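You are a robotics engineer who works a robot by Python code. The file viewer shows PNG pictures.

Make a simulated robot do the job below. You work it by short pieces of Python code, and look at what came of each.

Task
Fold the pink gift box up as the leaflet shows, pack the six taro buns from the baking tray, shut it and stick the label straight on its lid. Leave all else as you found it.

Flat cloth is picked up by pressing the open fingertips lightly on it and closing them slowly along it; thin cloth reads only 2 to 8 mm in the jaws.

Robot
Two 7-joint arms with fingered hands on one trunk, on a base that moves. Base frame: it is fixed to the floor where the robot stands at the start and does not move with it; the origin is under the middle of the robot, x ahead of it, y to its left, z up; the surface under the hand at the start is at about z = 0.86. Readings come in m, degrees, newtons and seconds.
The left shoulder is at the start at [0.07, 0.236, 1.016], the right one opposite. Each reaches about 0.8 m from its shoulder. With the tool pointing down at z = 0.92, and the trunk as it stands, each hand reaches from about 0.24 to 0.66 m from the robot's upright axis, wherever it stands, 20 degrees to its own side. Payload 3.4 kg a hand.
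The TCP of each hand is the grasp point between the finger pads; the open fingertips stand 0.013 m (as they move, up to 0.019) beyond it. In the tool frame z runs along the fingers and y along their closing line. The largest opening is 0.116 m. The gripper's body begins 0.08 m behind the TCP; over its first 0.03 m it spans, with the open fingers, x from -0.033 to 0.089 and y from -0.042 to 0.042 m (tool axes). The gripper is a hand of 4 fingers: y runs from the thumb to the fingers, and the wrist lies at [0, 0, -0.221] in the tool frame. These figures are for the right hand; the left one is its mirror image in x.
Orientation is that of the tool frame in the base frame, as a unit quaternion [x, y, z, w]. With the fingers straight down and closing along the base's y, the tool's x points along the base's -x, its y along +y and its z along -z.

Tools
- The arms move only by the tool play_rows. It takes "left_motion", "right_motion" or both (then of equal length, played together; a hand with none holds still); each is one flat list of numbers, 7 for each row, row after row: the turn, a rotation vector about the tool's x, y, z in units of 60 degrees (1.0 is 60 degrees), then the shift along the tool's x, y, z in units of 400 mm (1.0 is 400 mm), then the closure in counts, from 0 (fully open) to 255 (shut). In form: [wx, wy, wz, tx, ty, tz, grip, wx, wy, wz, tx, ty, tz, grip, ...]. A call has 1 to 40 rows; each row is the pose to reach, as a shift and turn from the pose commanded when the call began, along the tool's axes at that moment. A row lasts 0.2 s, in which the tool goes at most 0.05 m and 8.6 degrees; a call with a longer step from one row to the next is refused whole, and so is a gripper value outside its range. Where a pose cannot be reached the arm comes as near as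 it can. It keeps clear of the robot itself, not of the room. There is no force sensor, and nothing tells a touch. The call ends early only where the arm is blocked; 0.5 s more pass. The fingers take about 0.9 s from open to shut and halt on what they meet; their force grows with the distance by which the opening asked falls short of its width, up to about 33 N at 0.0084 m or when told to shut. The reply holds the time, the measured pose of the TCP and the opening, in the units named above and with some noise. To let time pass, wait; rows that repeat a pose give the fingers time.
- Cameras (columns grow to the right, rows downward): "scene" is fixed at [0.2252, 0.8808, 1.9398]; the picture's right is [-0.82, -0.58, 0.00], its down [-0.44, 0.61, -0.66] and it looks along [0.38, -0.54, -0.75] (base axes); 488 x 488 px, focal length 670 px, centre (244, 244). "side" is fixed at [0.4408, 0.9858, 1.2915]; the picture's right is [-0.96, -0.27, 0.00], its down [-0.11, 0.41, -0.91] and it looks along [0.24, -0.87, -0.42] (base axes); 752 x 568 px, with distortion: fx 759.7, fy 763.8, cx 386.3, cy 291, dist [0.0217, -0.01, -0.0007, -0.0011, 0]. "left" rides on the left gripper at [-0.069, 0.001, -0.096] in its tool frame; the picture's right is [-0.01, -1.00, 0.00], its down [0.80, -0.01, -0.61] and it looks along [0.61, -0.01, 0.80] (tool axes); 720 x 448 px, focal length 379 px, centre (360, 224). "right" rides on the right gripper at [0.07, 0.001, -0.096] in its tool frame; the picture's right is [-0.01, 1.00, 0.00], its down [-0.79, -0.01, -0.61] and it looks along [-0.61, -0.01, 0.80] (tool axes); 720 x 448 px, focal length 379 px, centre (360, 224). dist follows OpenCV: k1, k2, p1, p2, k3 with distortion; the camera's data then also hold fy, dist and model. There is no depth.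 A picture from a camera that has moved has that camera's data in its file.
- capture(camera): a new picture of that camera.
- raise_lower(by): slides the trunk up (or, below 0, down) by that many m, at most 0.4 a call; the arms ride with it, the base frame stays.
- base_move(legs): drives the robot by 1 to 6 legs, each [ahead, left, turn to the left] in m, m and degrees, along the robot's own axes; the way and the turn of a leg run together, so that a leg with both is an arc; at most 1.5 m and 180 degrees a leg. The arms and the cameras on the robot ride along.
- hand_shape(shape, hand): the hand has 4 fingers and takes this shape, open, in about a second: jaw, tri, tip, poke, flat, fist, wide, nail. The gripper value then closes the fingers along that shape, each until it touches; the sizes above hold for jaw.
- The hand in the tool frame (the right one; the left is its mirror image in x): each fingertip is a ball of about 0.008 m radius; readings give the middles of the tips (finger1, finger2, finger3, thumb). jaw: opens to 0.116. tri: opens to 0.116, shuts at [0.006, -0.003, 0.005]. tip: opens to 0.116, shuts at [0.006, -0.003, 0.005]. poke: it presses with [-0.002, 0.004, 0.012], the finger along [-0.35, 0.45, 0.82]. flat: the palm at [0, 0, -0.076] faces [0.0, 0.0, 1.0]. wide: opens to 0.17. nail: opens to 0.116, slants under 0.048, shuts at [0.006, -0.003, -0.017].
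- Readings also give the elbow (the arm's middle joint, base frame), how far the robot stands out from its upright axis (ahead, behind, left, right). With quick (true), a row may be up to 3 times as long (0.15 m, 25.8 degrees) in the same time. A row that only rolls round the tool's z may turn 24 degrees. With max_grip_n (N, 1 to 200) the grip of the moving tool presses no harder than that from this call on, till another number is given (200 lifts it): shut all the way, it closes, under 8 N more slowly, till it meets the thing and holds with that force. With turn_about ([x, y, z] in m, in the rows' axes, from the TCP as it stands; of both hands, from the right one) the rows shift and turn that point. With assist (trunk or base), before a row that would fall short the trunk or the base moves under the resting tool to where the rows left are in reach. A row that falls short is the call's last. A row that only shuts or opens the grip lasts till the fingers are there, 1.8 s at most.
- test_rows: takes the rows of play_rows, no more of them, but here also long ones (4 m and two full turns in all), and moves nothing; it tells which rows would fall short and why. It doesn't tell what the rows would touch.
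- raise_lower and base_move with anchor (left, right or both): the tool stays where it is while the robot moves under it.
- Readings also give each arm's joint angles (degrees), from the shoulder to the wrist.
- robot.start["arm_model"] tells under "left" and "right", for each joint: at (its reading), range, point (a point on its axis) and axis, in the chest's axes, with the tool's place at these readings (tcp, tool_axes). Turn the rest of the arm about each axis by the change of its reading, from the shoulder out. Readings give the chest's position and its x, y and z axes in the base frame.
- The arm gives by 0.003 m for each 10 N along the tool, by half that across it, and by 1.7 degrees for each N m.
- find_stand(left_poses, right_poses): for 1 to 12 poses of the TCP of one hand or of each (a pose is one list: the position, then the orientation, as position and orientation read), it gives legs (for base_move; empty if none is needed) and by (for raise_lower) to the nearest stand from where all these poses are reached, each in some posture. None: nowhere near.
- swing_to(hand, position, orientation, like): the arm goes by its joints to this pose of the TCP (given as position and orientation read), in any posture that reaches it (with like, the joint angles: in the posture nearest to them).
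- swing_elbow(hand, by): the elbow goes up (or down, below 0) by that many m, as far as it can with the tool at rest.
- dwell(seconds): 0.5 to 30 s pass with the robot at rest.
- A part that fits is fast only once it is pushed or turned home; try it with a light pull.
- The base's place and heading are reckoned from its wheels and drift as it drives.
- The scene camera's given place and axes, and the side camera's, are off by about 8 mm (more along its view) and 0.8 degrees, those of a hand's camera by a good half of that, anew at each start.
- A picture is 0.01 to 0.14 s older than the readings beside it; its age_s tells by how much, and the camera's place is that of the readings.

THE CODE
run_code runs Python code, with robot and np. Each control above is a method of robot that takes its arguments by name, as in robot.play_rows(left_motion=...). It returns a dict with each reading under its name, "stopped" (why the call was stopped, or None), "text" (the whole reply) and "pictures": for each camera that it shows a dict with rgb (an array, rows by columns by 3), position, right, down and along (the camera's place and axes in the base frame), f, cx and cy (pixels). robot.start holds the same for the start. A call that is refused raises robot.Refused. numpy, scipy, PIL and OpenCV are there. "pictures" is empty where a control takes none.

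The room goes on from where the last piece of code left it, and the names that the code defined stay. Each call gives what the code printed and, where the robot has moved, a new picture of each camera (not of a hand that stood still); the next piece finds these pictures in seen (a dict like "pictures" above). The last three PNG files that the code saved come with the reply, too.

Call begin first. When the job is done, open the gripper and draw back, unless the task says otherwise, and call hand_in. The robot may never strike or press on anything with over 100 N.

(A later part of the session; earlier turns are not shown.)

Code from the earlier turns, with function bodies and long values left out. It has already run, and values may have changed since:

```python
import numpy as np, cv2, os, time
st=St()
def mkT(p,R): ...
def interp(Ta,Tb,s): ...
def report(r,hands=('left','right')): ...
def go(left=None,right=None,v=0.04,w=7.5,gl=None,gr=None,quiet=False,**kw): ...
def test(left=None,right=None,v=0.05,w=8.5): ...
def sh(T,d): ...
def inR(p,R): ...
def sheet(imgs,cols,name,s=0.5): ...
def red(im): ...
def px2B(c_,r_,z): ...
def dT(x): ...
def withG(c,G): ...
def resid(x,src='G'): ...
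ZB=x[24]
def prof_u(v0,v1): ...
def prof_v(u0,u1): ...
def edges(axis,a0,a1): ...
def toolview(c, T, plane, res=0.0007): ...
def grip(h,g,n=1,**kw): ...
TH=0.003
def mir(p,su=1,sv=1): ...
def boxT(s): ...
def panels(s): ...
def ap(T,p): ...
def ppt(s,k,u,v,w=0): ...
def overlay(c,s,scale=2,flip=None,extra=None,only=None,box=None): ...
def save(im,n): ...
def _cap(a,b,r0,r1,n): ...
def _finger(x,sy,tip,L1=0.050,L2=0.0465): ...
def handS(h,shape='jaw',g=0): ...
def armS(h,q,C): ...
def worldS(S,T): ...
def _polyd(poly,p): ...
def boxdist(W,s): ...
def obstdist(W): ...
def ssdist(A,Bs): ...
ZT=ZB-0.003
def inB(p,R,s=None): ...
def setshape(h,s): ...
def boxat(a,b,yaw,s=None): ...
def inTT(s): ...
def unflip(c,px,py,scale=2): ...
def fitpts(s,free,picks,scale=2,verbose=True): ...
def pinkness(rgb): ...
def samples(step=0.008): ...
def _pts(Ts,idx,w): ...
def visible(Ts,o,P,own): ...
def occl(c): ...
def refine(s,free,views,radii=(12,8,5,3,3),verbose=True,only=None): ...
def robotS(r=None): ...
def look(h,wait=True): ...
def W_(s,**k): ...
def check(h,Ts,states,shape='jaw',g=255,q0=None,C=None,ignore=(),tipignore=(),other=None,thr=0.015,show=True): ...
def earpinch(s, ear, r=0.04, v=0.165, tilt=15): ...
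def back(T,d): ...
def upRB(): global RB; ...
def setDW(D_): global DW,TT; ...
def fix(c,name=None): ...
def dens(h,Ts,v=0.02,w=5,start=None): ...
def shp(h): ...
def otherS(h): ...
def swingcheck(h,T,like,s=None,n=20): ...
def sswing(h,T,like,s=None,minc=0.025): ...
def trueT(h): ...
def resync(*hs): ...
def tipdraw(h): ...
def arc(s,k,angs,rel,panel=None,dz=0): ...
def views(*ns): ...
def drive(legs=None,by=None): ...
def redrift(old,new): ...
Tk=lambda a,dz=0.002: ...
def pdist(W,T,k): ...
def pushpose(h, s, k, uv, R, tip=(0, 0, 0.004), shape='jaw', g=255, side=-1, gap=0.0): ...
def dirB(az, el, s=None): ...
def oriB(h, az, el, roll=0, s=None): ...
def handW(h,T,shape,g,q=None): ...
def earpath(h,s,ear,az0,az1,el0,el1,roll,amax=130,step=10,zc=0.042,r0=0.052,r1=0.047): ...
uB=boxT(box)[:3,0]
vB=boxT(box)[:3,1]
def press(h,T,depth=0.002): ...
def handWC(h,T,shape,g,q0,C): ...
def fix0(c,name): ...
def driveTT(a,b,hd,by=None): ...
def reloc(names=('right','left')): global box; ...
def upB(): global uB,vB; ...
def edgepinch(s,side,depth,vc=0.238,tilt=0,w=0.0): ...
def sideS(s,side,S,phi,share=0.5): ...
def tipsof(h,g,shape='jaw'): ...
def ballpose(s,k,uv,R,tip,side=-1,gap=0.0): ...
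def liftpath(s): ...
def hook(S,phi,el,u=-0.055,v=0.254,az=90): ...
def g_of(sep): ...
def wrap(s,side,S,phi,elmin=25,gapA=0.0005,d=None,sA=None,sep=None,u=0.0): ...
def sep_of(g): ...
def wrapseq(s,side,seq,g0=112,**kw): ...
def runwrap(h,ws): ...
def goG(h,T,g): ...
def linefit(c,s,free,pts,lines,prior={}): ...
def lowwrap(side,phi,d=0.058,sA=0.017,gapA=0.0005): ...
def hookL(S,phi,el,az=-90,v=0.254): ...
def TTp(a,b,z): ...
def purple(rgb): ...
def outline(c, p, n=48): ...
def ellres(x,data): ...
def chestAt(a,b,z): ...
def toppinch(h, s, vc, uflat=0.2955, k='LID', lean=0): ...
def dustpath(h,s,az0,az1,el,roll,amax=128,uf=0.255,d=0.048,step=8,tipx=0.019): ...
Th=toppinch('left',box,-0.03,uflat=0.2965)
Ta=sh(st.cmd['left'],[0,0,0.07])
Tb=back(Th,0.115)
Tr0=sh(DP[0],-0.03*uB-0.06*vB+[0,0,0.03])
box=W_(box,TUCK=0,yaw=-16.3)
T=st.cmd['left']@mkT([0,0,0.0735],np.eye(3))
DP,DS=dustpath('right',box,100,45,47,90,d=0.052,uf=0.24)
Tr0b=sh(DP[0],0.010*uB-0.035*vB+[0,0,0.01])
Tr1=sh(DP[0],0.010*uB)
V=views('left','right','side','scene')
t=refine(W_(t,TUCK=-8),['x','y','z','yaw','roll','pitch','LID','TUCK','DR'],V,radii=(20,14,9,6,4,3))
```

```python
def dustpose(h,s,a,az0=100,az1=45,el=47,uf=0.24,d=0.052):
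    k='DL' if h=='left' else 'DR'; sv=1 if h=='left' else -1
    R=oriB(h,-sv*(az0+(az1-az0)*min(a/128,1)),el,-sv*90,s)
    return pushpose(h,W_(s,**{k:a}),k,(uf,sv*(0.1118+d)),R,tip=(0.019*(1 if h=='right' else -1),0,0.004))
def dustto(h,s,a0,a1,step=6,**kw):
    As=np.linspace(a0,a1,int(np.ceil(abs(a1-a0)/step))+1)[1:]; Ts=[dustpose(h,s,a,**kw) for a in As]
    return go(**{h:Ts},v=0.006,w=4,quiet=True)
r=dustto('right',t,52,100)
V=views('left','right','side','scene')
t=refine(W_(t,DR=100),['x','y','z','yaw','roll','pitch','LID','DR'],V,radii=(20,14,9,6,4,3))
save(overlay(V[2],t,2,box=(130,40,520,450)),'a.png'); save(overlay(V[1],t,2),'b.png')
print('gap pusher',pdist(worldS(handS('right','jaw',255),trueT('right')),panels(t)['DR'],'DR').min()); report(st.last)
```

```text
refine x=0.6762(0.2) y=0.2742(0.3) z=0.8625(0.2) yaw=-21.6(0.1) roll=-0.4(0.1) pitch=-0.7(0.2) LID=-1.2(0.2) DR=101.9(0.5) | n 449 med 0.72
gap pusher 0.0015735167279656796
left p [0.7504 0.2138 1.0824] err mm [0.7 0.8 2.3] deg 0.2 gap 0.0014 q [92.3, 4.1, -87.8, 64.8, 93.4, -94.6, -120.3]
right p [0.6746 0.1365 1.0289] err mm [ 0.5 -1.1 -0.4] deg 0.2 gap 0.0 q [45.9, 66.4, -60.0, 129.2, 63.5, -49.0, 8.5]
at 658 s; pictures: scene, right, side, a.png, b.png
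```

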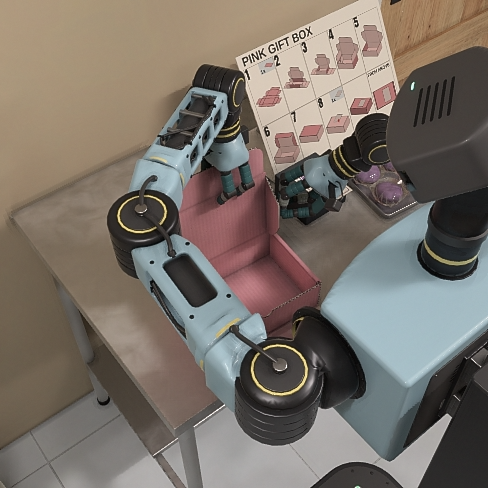

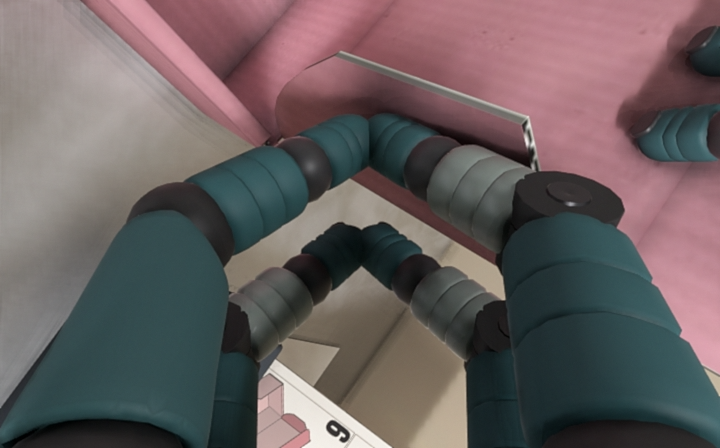

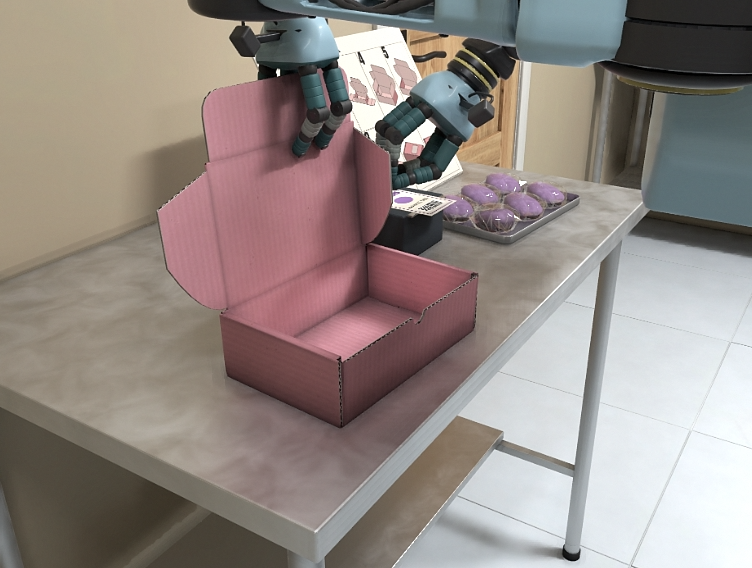

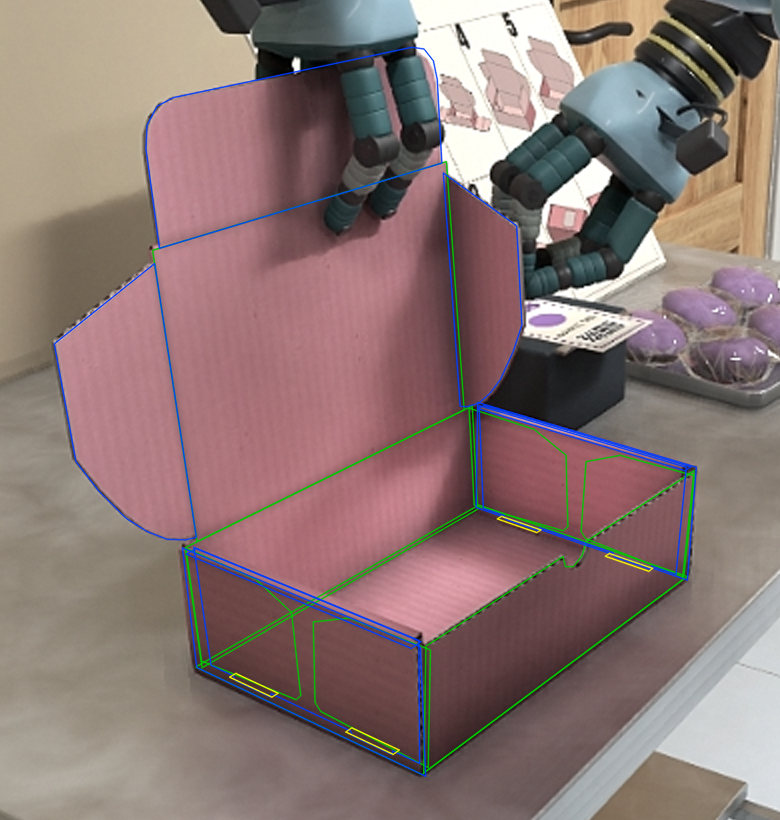

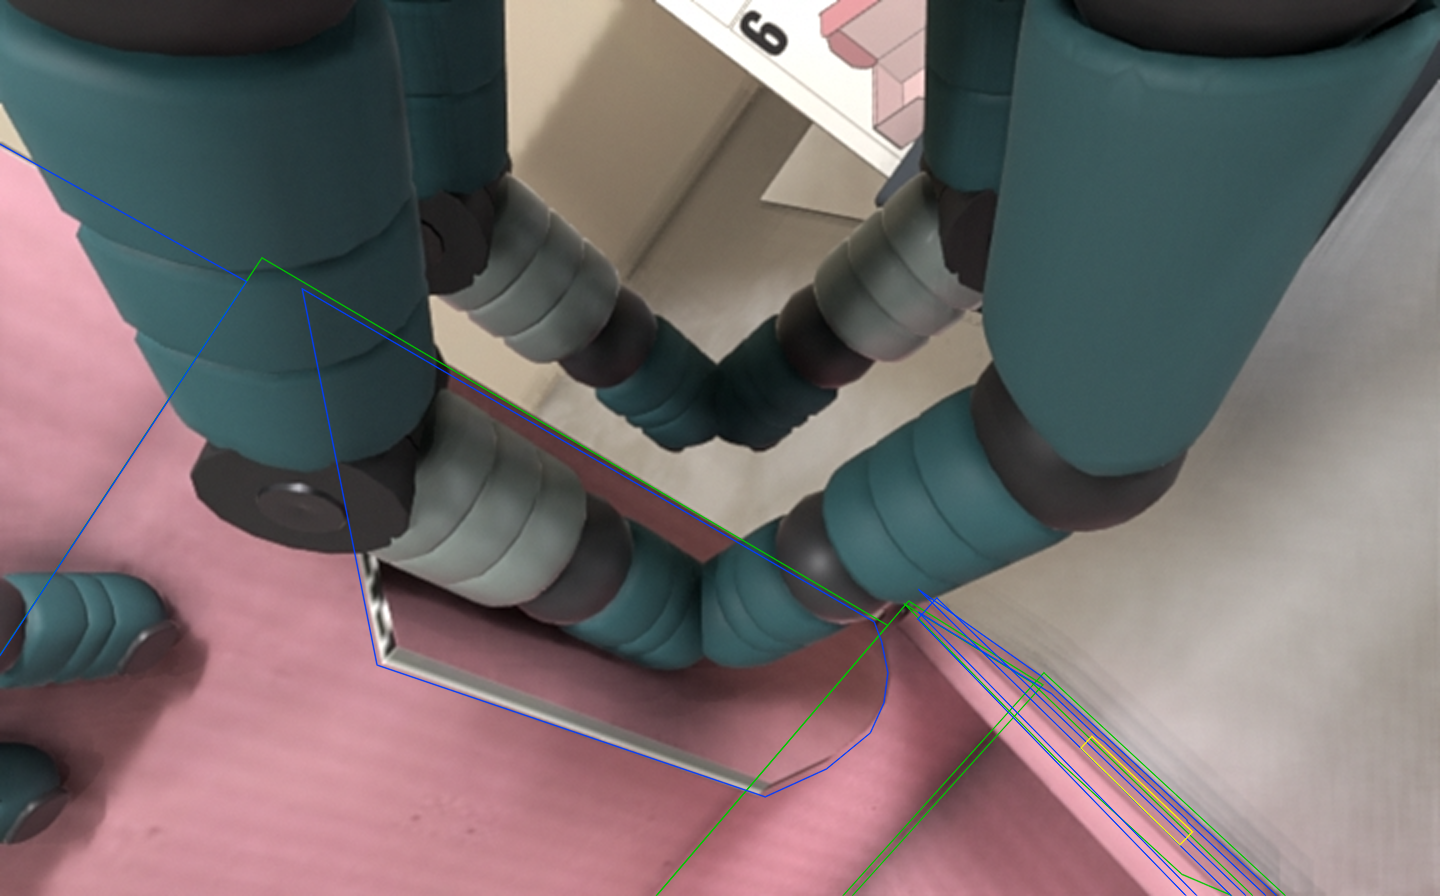

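```python
Tend=dustpose('right',t,125); check('right',[Tend],W_(t,DR=125),'jaw',255,tipignore=('DR',),other=otherS('right'),thr=0.03); print(test(right=Tend)[:30])
r=dustto('right',t,100,125)
V=views('right','side','scene','left')
t=refine(W_(t,DR=126),['x','y','yaw','LID','DR'],V,radii=(14,9,6,4,3))
save(overlay(V[0],t,2),'a.png')
r=dustto('right',t,125,72)
V=views('right','side','scene','left')
t=refine(W_(t,DR=88),['x','y','yaw','LID','DR'],V,radii=(25,14,9,6,4,3))
save(overlay(V[0],t,2),'b.png')
```

```text
IKerr 0.0000 margin 12 q0 [ 45.  59. -61. 132.  46. -58.  30.] q1 [ 45.  59. -61. 132.  46. -58.  30.] elbowmin 132
  near: DR_tip 0.0@0 f1.13, DR 0.8@0 f1.11, LID 11.4@0 f2.13, TUCK 19.6@0 f2.6
every row is in reach
right fi
refine x=0.6764(0.2) y=0.2738(0.1) yaw=-21.5(0.1) LID=-1.4(0.1) DR=124.2(0.3) | n 474 med 0.73
refine x=0.6749(0.2) y=0.2728(0.3) yaw=-20.8(0.1) LID=-1.6(0.2) DR=84.8(0.4) | n 433 med 0.71
at 663 s; pictures: scene, right, side, a.png, b.png
```

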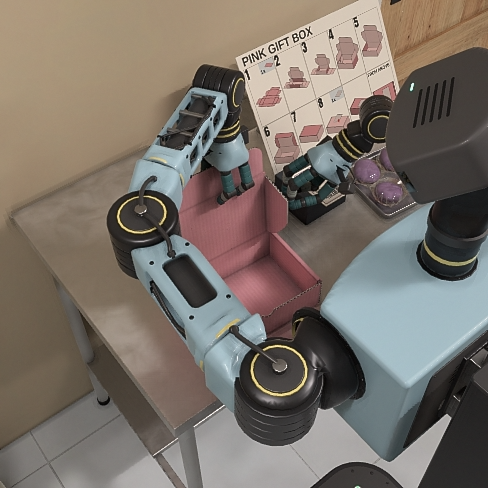

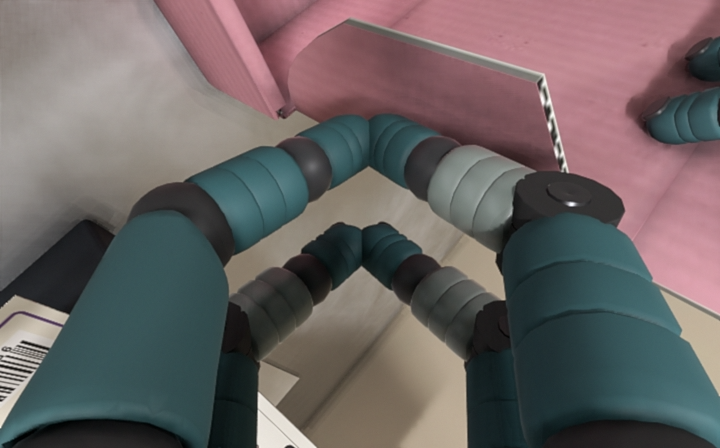

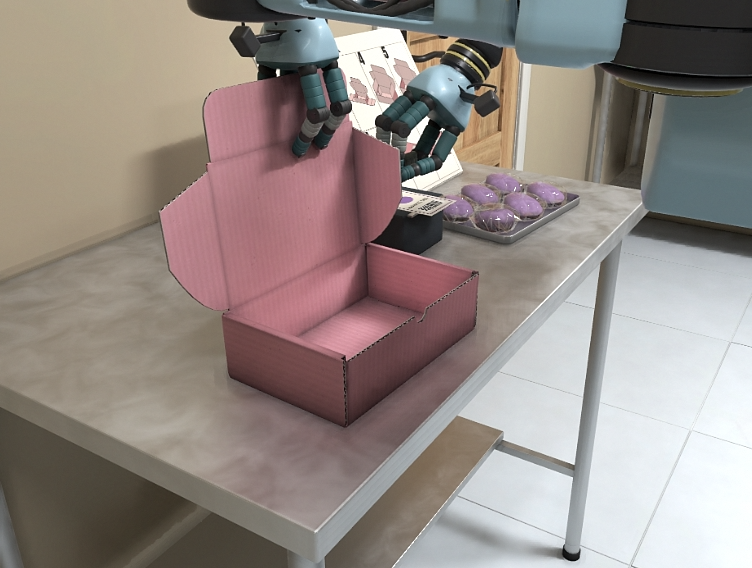

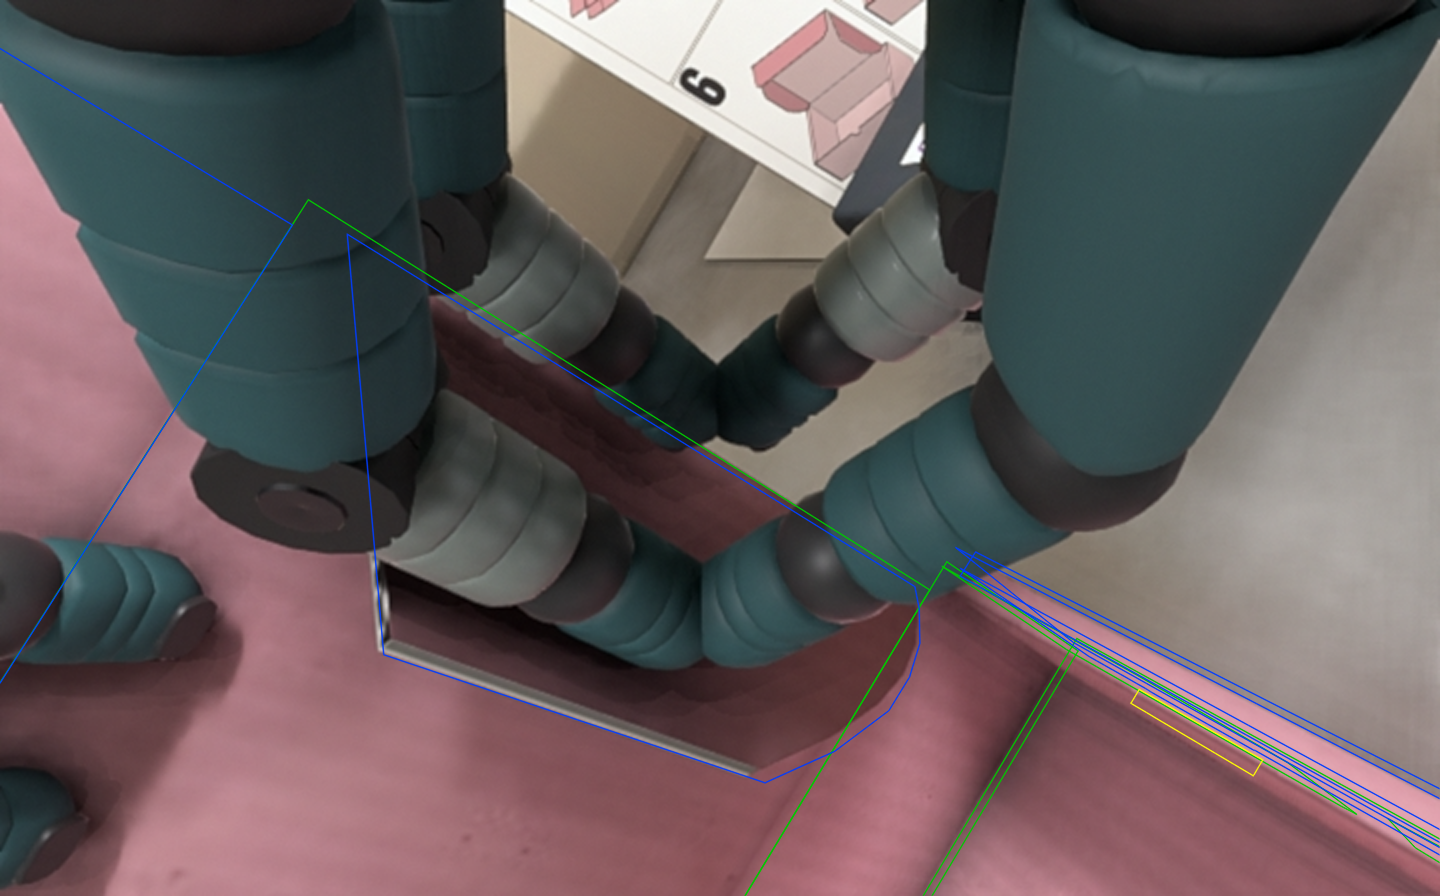

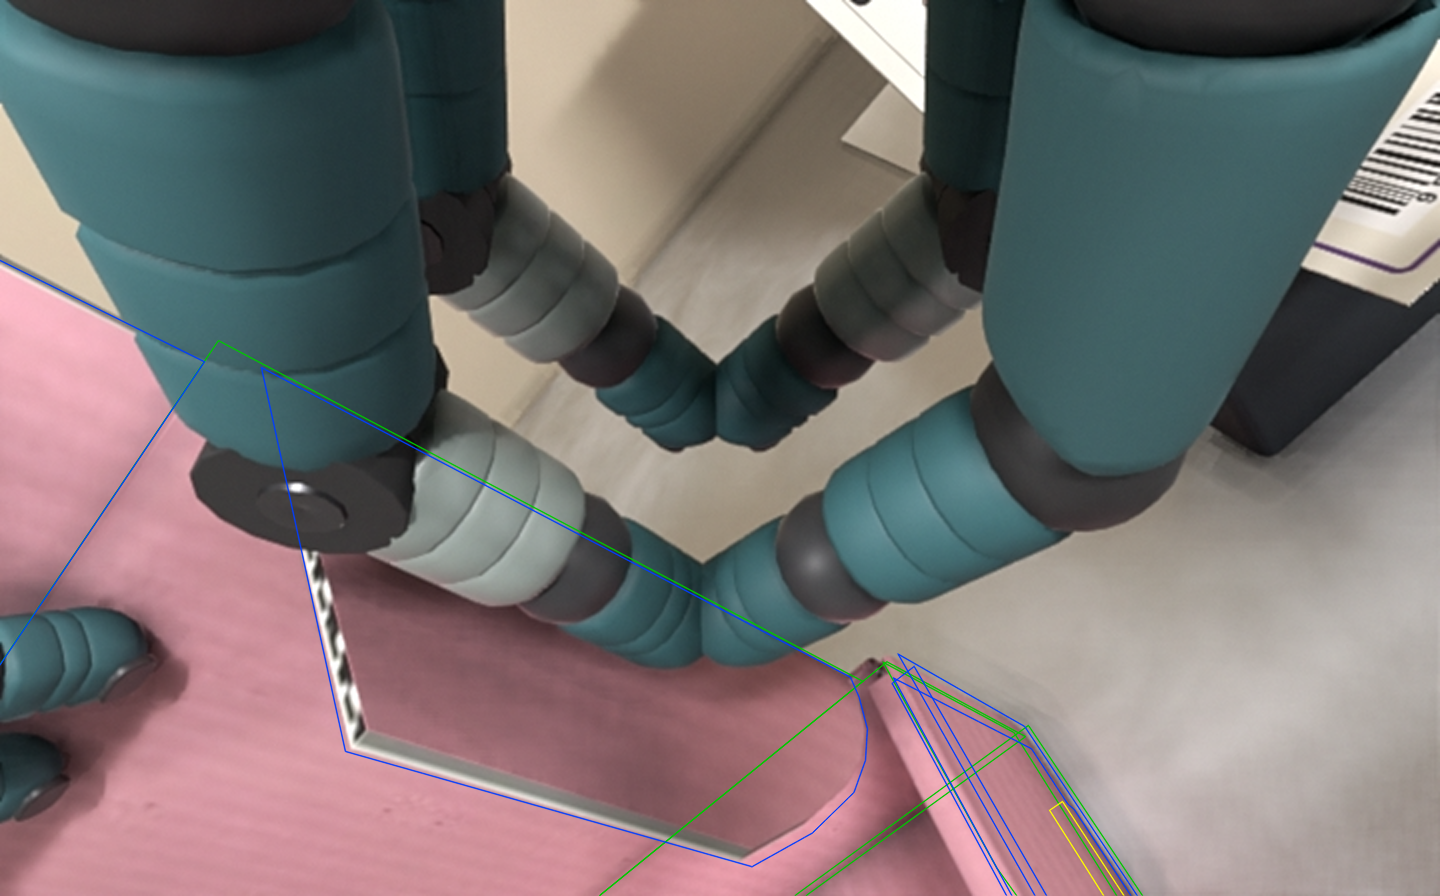

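```python
r=dustto('right',t,72,110,step=10)
t2=W_(t,yaw=-21.4,x=0.6762,y=0.2737)
r=dustto('right',t2,110,130)
V=views('right','side','scene','left')
t2=refine(W_(t2,DR=130),['x','y','yaw','LID','DR'],V,radii=(14,9,6,4,3))
r=dustto('right',t2,130,72,step=10)
V=views('right','side','scene','left')
t=refine(W_(t,DR=89),['x','y','yaw','LID','DR'],V,radii=(14,9,6,4,3))
save(overlay(V[0],t,2),'b.png')
```

```text
refine x=0.6748(0.2) y=0.2735(0.2) yaw=-20.6(0.1) LID=-1.6(0.1) DR=130.0(0.4) | n 439 med 0.78
refine x=0.6748(0.2) y=0.2727(0.2) yaw=-20.6(0.1) LID=-1.8(0.1) DR=91.5(0.4) | n 447 med 0.78
at 671 s; pictures: scene, side, b.png
```

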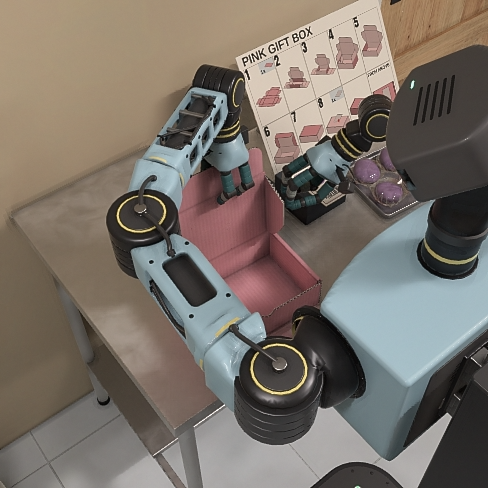

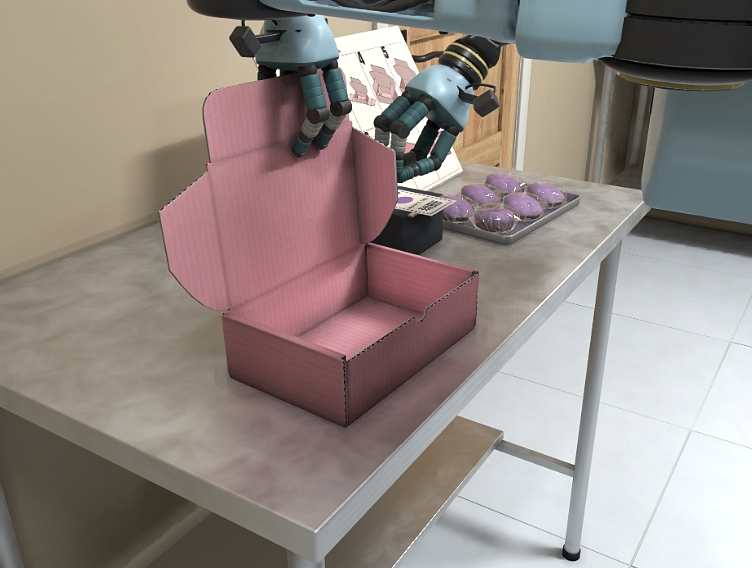

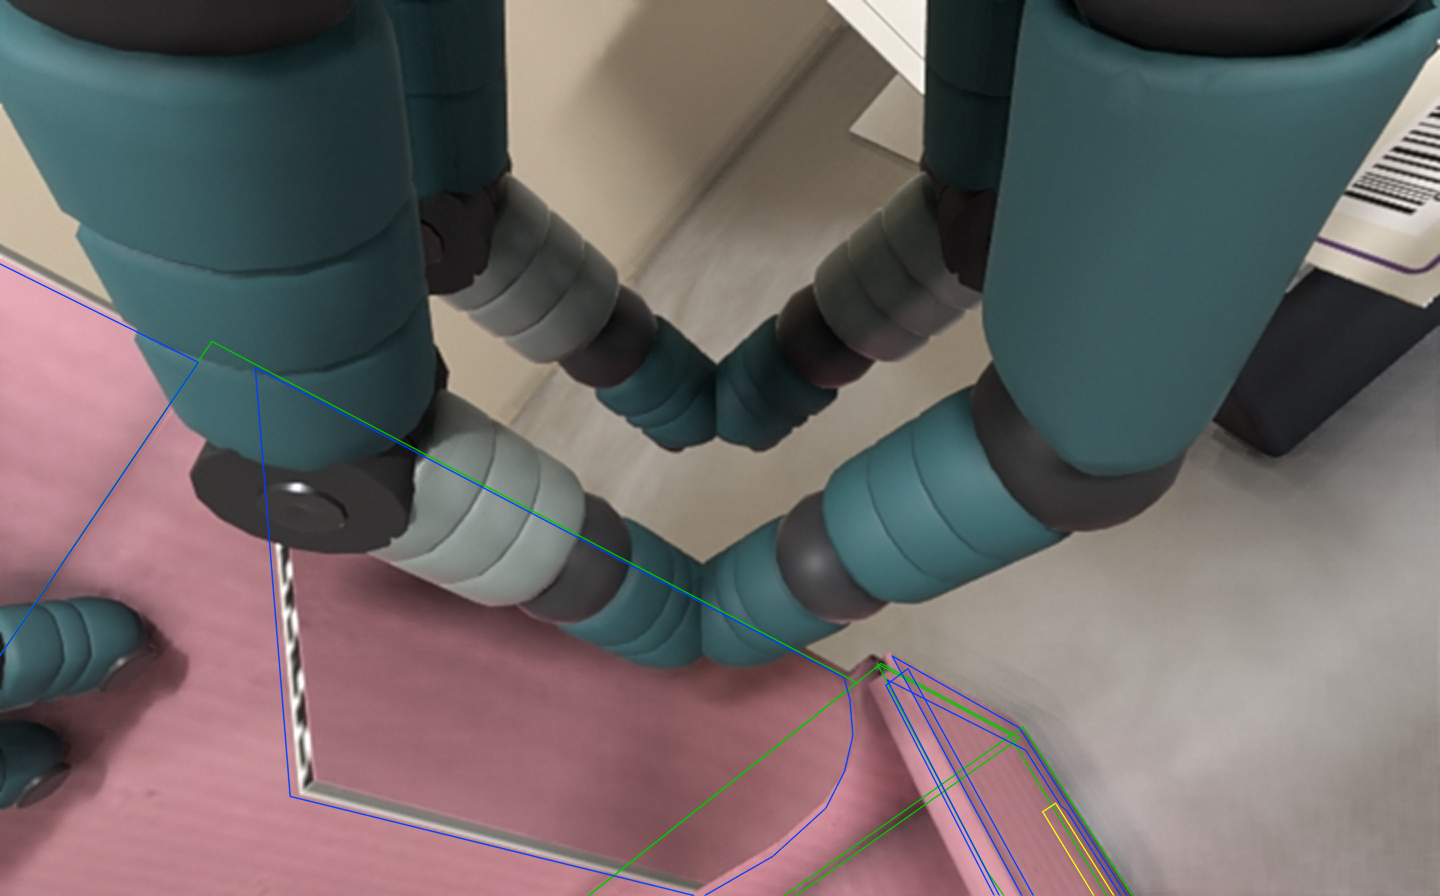

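```python
box=W_(t,DR=90.5,z=ZB,roll=0,pitch=0,LID=-0.5,TUCK=0); upB()
r=go(right=sh(st.cmd['right'],-0.04*vB-0.02*uB+[0,0,0.04]),v=0.03,quiet=True)
r=go(left=back(st.cmd['left'],0.0025),v=0.005,quiet=True)
grip('left',170)
r=go(left=back(st.cmd['left'],0.105),v=0.025,quiet=True)
D0=dustpose('left',box,0)
Tl0=sh(st.cmd['left'],0.12*vB); Tl1=sh(D0,-0.03*uB+0.06*vB+[0,0,0.03]); Tlm=sh(interp(Tl0,Tl1,0.6),0.04*vB+[0,0,0.04])
Q,E,b=check('left',dens('left',[Tl0,Tlm,Tl1]),box,'jaw',170,other=otherS('left'),thr=0.04)
Th=toppinch('right',box,0.035,uflat=0.2965)
Ra=sh(st.cmd['right'],-0.02*vB+[0,0,0.13]); Rb=back(Th,0.115)
Q2,E,b=check('right',dens('right',[Ra,Rb,back(Th,0.075)]),box,'jaw',170,other=handW('left',Tl1,'jaw',255,Q[-1]),thr=0.04)
DP=[dustpose('left',box,a) for a in range(0,131,10)]
check('left',DP,[W_(box,DL=a) for a in range(0,131,10)],'jaw',255,q0=Q[-1],tipignore=('DL',),other=handW('right',Th,'jaw',255,Q2[-1]),thr=0.03)
print(test(left=[Tl0,Tlm,Tl1])[:40],test(right=[Ra,Rb])[:40])
```

```text
IKerr 0.0000 margin 12 q0 [ 104.    5.  -87.   59.  102. -103. -124.] q1 [ 70.  48. -68.  64. 118. -91. -90.] elbowmin 59
  near: DL 19.5@23 f2.13, TUCK 22.8@9 f2.13
 IKerr 0.0001 margin 12 q0 [ 51.  79. -54. 125. 100. -52. -27.] q1 [ 102.   -5.  -91.   50.  103.  -99. -120.] elbowmin 43
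  near: TUCK 17.8@32 f1.13
 IKerr 0.0000 margin 20 q0 [ 68.  37. -66.  57. 113. -87. -89.] q1 [ 42.  61. -55. 124.  63. -52.   7.] elbowmin 57
  near: DL_tip 0.0@13 f1.13, DL 0.0@8 f1.8, LID 9.5@13 f2.13, TUCK 17.1@13 f2.6
every row is in reach
left fingertips at right hand would fall short: row 2 (row
at 676 s; pictures: scene, right, left, side
```

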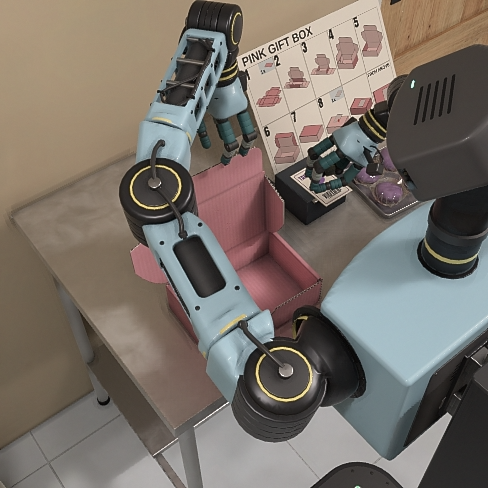

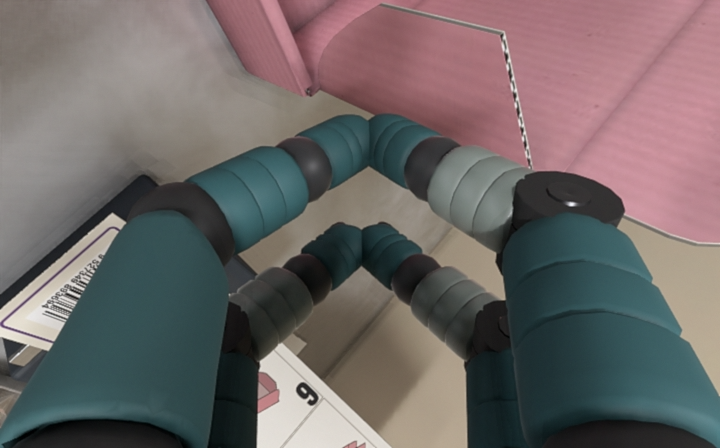

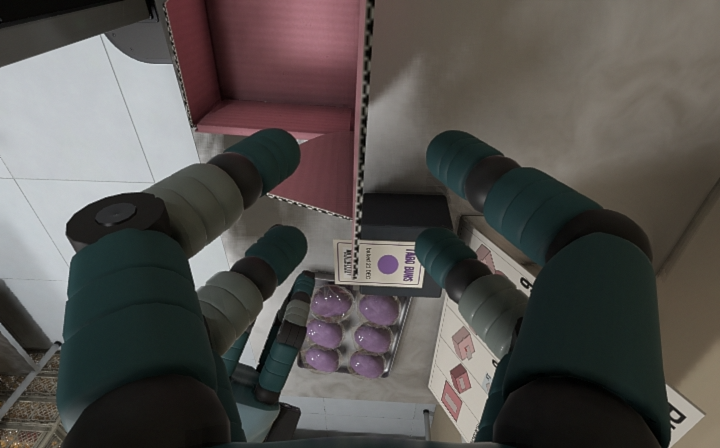

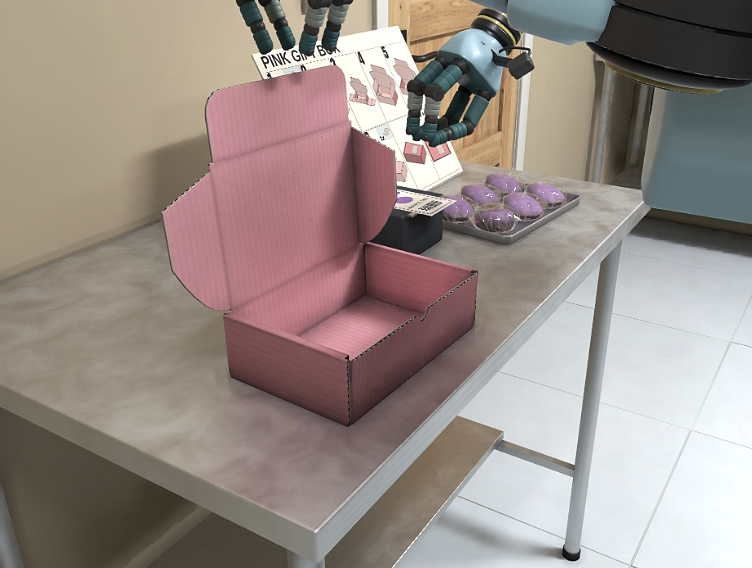

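```python
r=go(left=[Tl0,Tlm,Tl1],v=0.04,gl=[170,255,255],max_grip_n=14)
tx=test(right=[Ra,Rb]); print(tx[:200])
if tx.startswith('every'):
    r=go(right=[Ra,Rb],v=0.04,gr=[255,170])
    V=views('left','right','side','scene')
    box=refine(box,['x','y','yaw','LID','DR'],V); upB()
    Th=toppinch('right',box,0.035,uflat=0.2965)
    r=go(right=back(Th,0.075),v=0.02); resync('left','right')
    V=views('left','right')
    save(overlay(V[1],box,2,flip=True),'a.png')
```

```text
left p [0.8389 0.4501 1.0523] err mm [ 0.1  0.5 -0.5] deg 0.2 gap 0.0001 q [74.0, 49.7, -74.6, 65.9, 122.6, -88.4, -90.8]
every row is in reach
right fingertips at the last pose, as now bent (base frame): [[0.764, 0.255, 1.192], [0.779, 0.29, 1.192], [0.789, 0.287, 1.191], [0.773, 0.252, 1.191]]
right p [0.779  0.2715 1.1959] err mm [-0.4  0.6 -0. ] deg 0.3 gap 0.0371 q [99.0, -6.2, -73.0, 47.1, 88.5, -109.5, -120.7]
refine x=0.6745(0.1) y=0.2715(0.2) yaw=-19.7(0.1) LID=-0.7(0.1) DR=92.7(0.7) | n 613 med 0.73
right p [0.7769 0.2742 1.1534] err mm [-0.7  2.3 -2.6] deg 0.4 gap 0.0369 q [95.1, -3.8, -76.3, 52.7, 88.7, -105.4, -119.0]
resync left [ 0.5  3.4 -3.2] 0.33
resync right [-0.6  2.7 -0.6] 0.31
at 687 s; pictures: scene, right, left, side, a.png
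```

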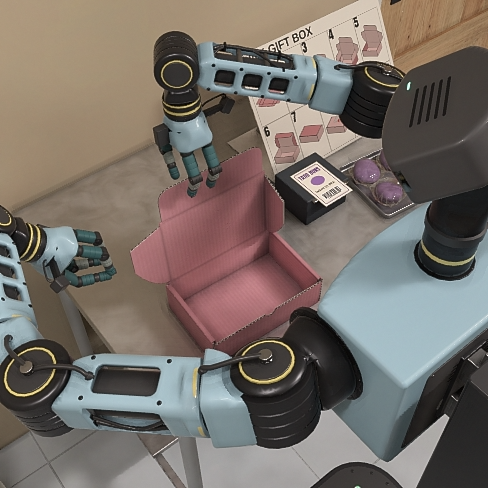

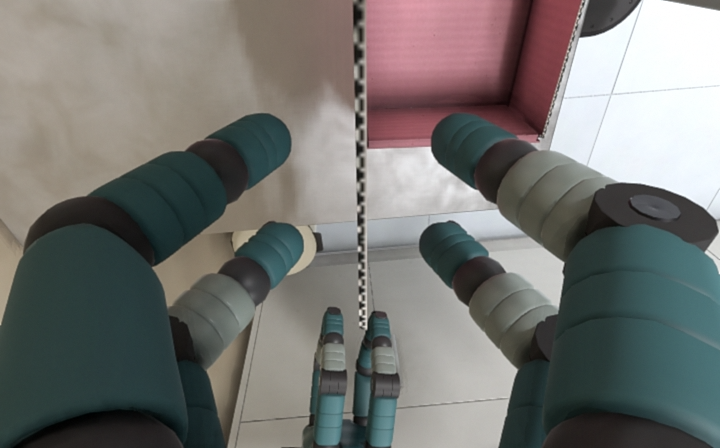

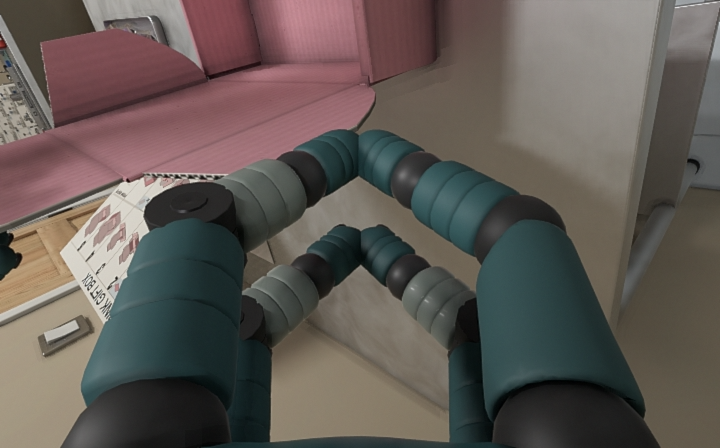

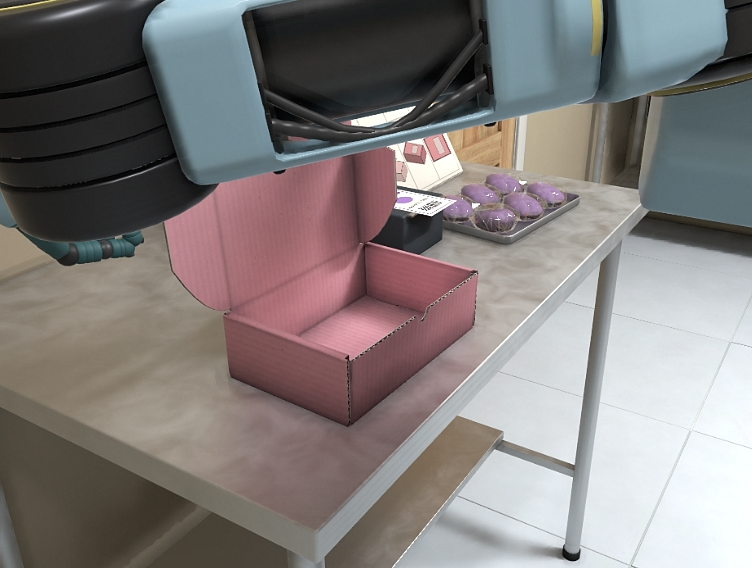

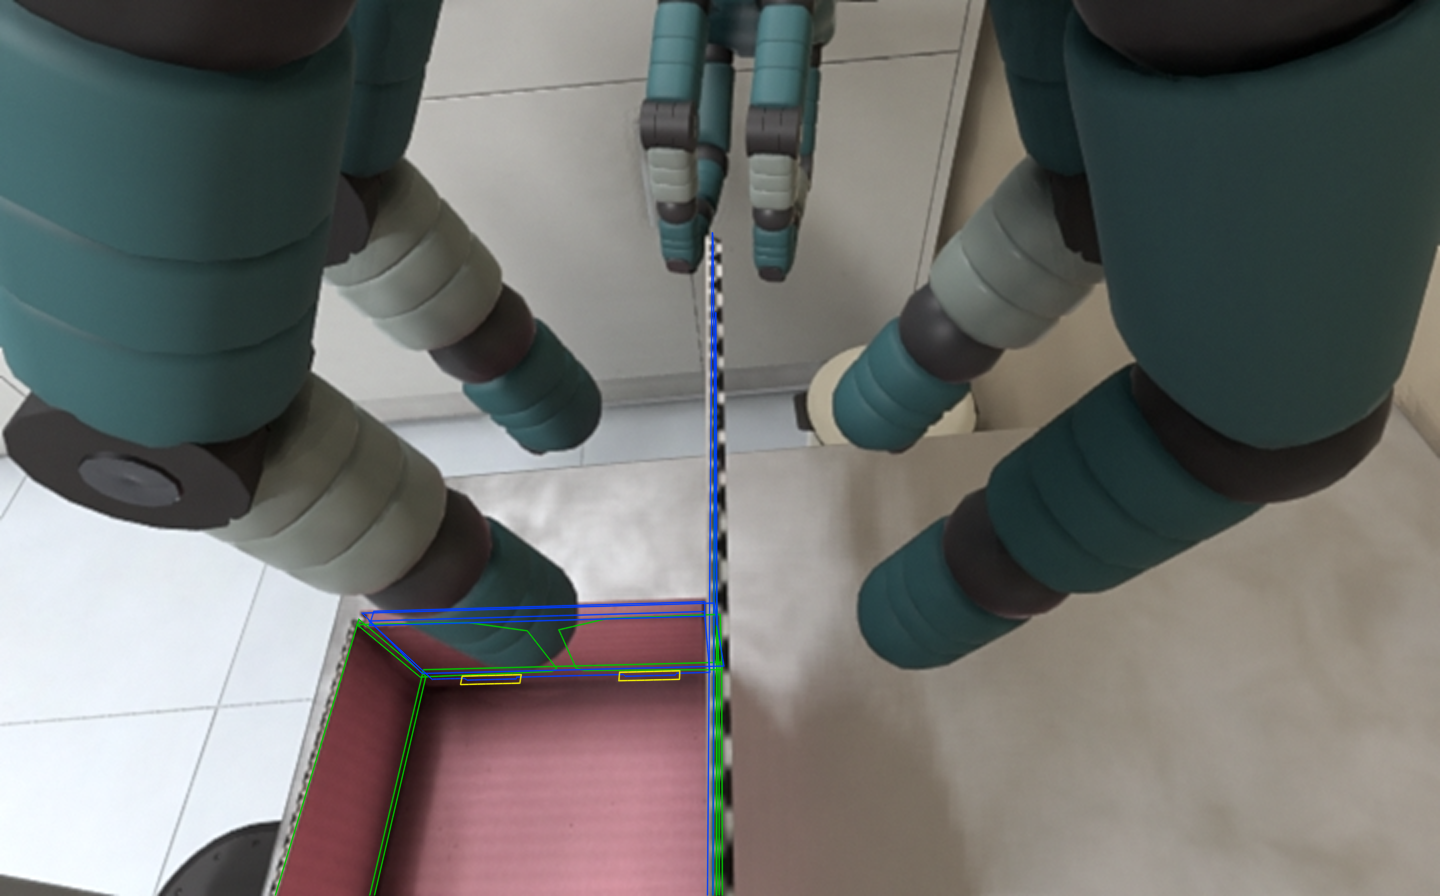

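```python
T=st.cmd['right']@mkT([0,0,0.0735],np.eye(3))
print('pinch at',np.round(ap(np.linalg.inv(panels(box)['LID']),ap(T,[0,0,0.004])),4))
r=go(right=T,v=0.015)
grip('right',255,max_grip_n=30)
r=go(right=T@mkT([0,0,0.003],np.eye(3)),v=0.003); print(st.last['right_fingertips'])
D0=dustpose('left',box,0)
r=go(left=[sh(D0,0.010*uB+0.035*vB+[0,0,0.01]),sh(D0,0.010*uB)],v=0.02); resync('left')
r=dustto('left',box,-6,60)
V=views('left','right','side','scene')
t=refine(W_(box,DL=50,yaw=box['yaw']+3),['x','y','yaw','LID','DL'],V,radii=(25,18,12,8,5,3))
save(overlay(V[0],t,2),'a.png'); save(overlay(V[2],t,2,box=(130,40,520,450)),'b.png')
print('gap pusher',pdist(worldS(handS('left','jaw',255),trueT('left')),panels(t)['DL'],'DL').min())
```

```text
pinch at [ 0.2973  0.0371 -0.0004]
right p [0.7709 0.2718 1.0818] err mm [-2.  -4.  -0.2] deg 0.2 gap 0.0369 q [86.9, -0.2, -79.0, 60.0, 84.5, -99.5, -116.5]
right p [0.7709 0.2717 1.0822] err mm [-1.8 -4.1  3.2] deg 0.2 gap 0.0001 q [86.7, -0.1, -79.0, 60.1, 84.4, -99.4, -116.6]
[[0.0193, 0.0077, 0.0032], [-0.0189, 0.0084, 0.004], [-0.0186, -0.0048, 0.003], [0.0196, -0.0043, 0.0043]]
left p [0.8541 0.3771 1.025 ] err mm [ 0.5 -3.8  2.2] deg 0.1 gap 0.0001 q [73.3, 36.6, -75.4, 56.2, 119.5, -83.7, -89.2]
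resync left [ 0.1 -3.1  1.4] 0.27
refine x=0.6716(0.2) y=0.2712(0.3) yaw=-18.7(0.1) LID=-0.6(0.2) DL=51.5(0.3) | n 490 med 0.82
gap pusher -0.0016280587340275748
at 698 s; pictures: scene, right, left, side, a.png, b.png
```

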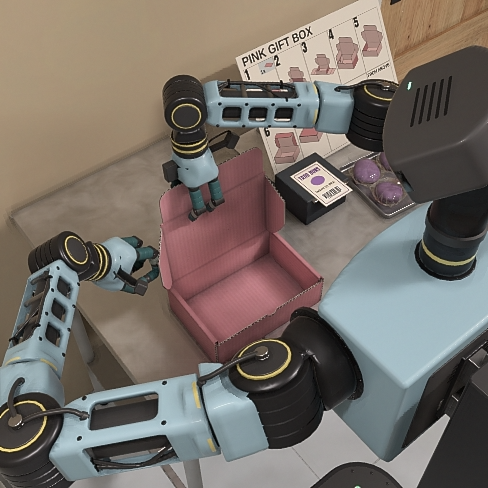

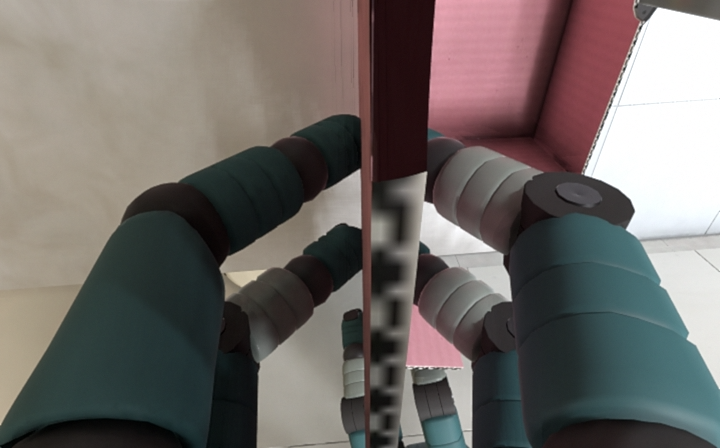

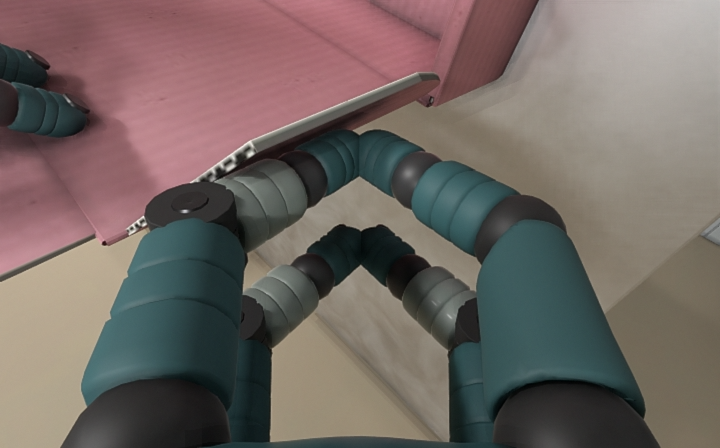

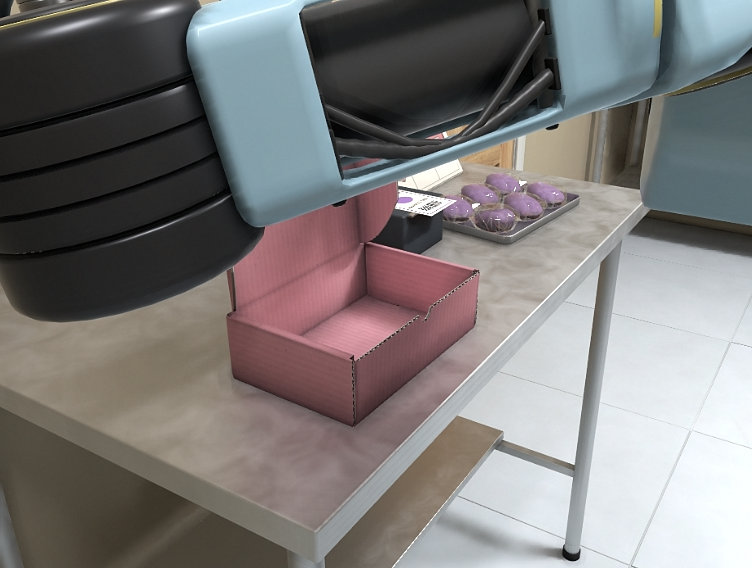

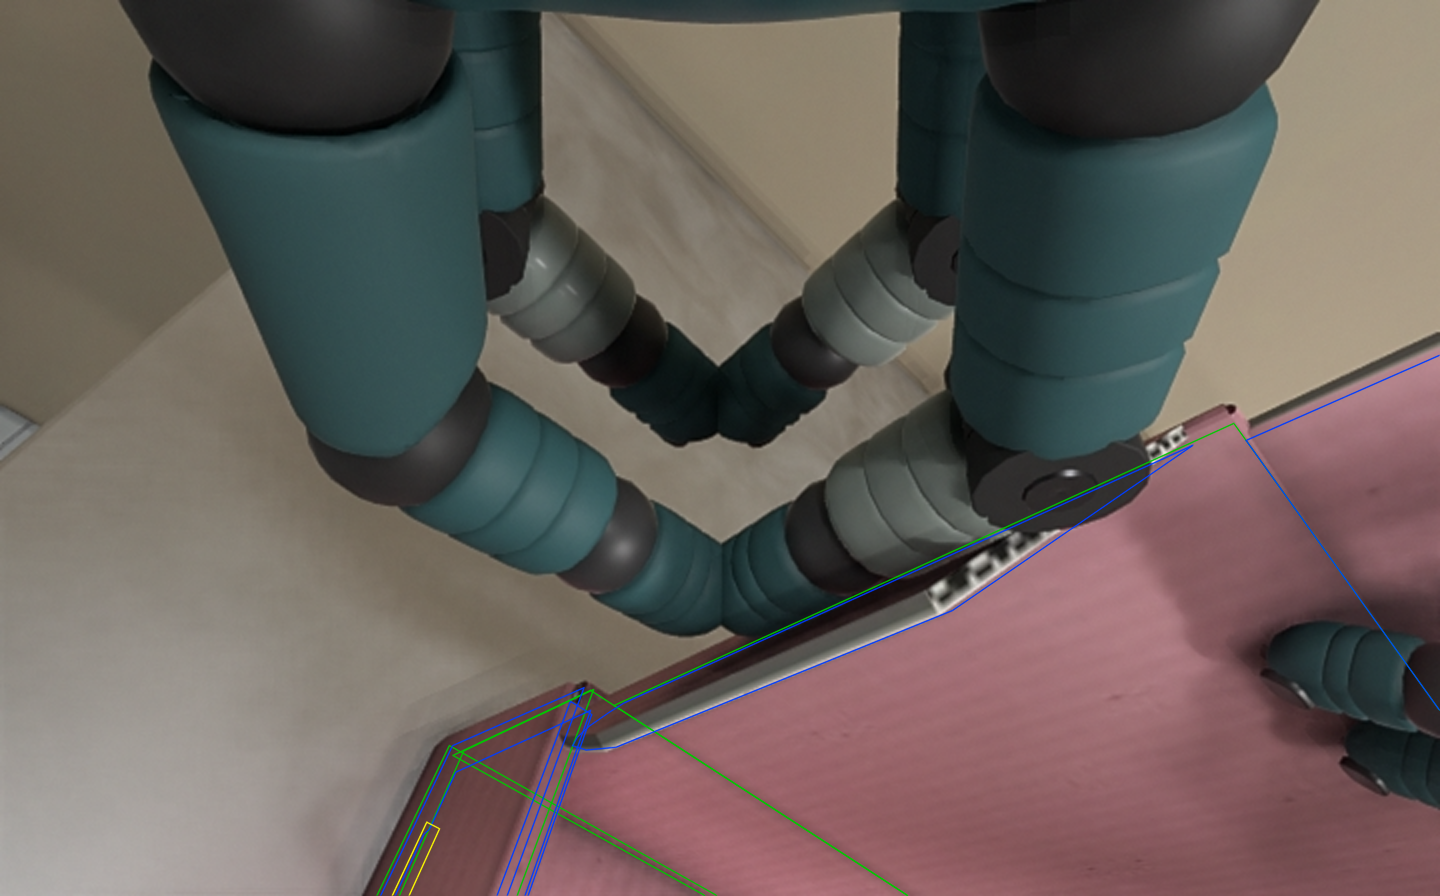

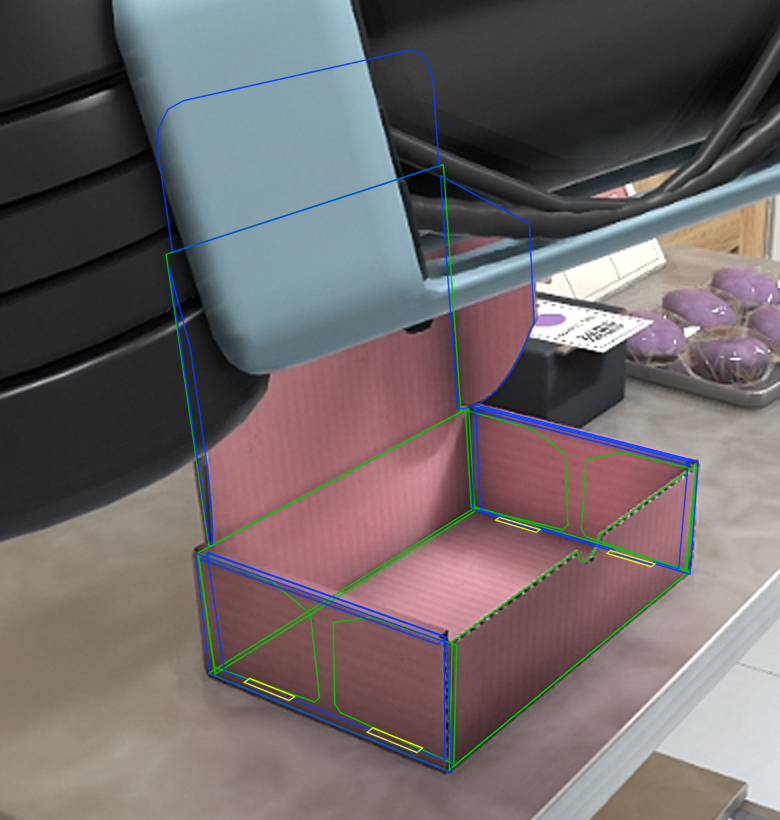

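```python
r=dustto('left',t,54,127)
V=views('left','right','side','scene')
t=refine(W_(t,DL=125),['x','y','yaw','LID','DL'],V,radii=(20,14,9,6,4,3))
save(overlay(V[0],t,2),'a.png')
r=dustto('left',t,127,72,step=10)
V=views('left','right','side','scene')
t=refine(W_(t,DL=86),['x','y','yaw','LID','DL'],V,radii=(25,14,9,6,4,3))
save(overlay(V[0],t,2),'b.png')
```

```text
refine x=0.6714(0.2) y=0.2722(0.3) yaw=-19.1(0.1) LID=-0.8(0.2) DL=126.4(0.4) | n 467 med 0.88
refine x=0.6705(0.2) y=0.2733(0.2) yaw=-20.0(0.1) LID=-1.2(0.1) DL=87.0(0.3) | n 510 med 0.78
at 706 s; pictures: scene, left, side, a.png, b.png
```

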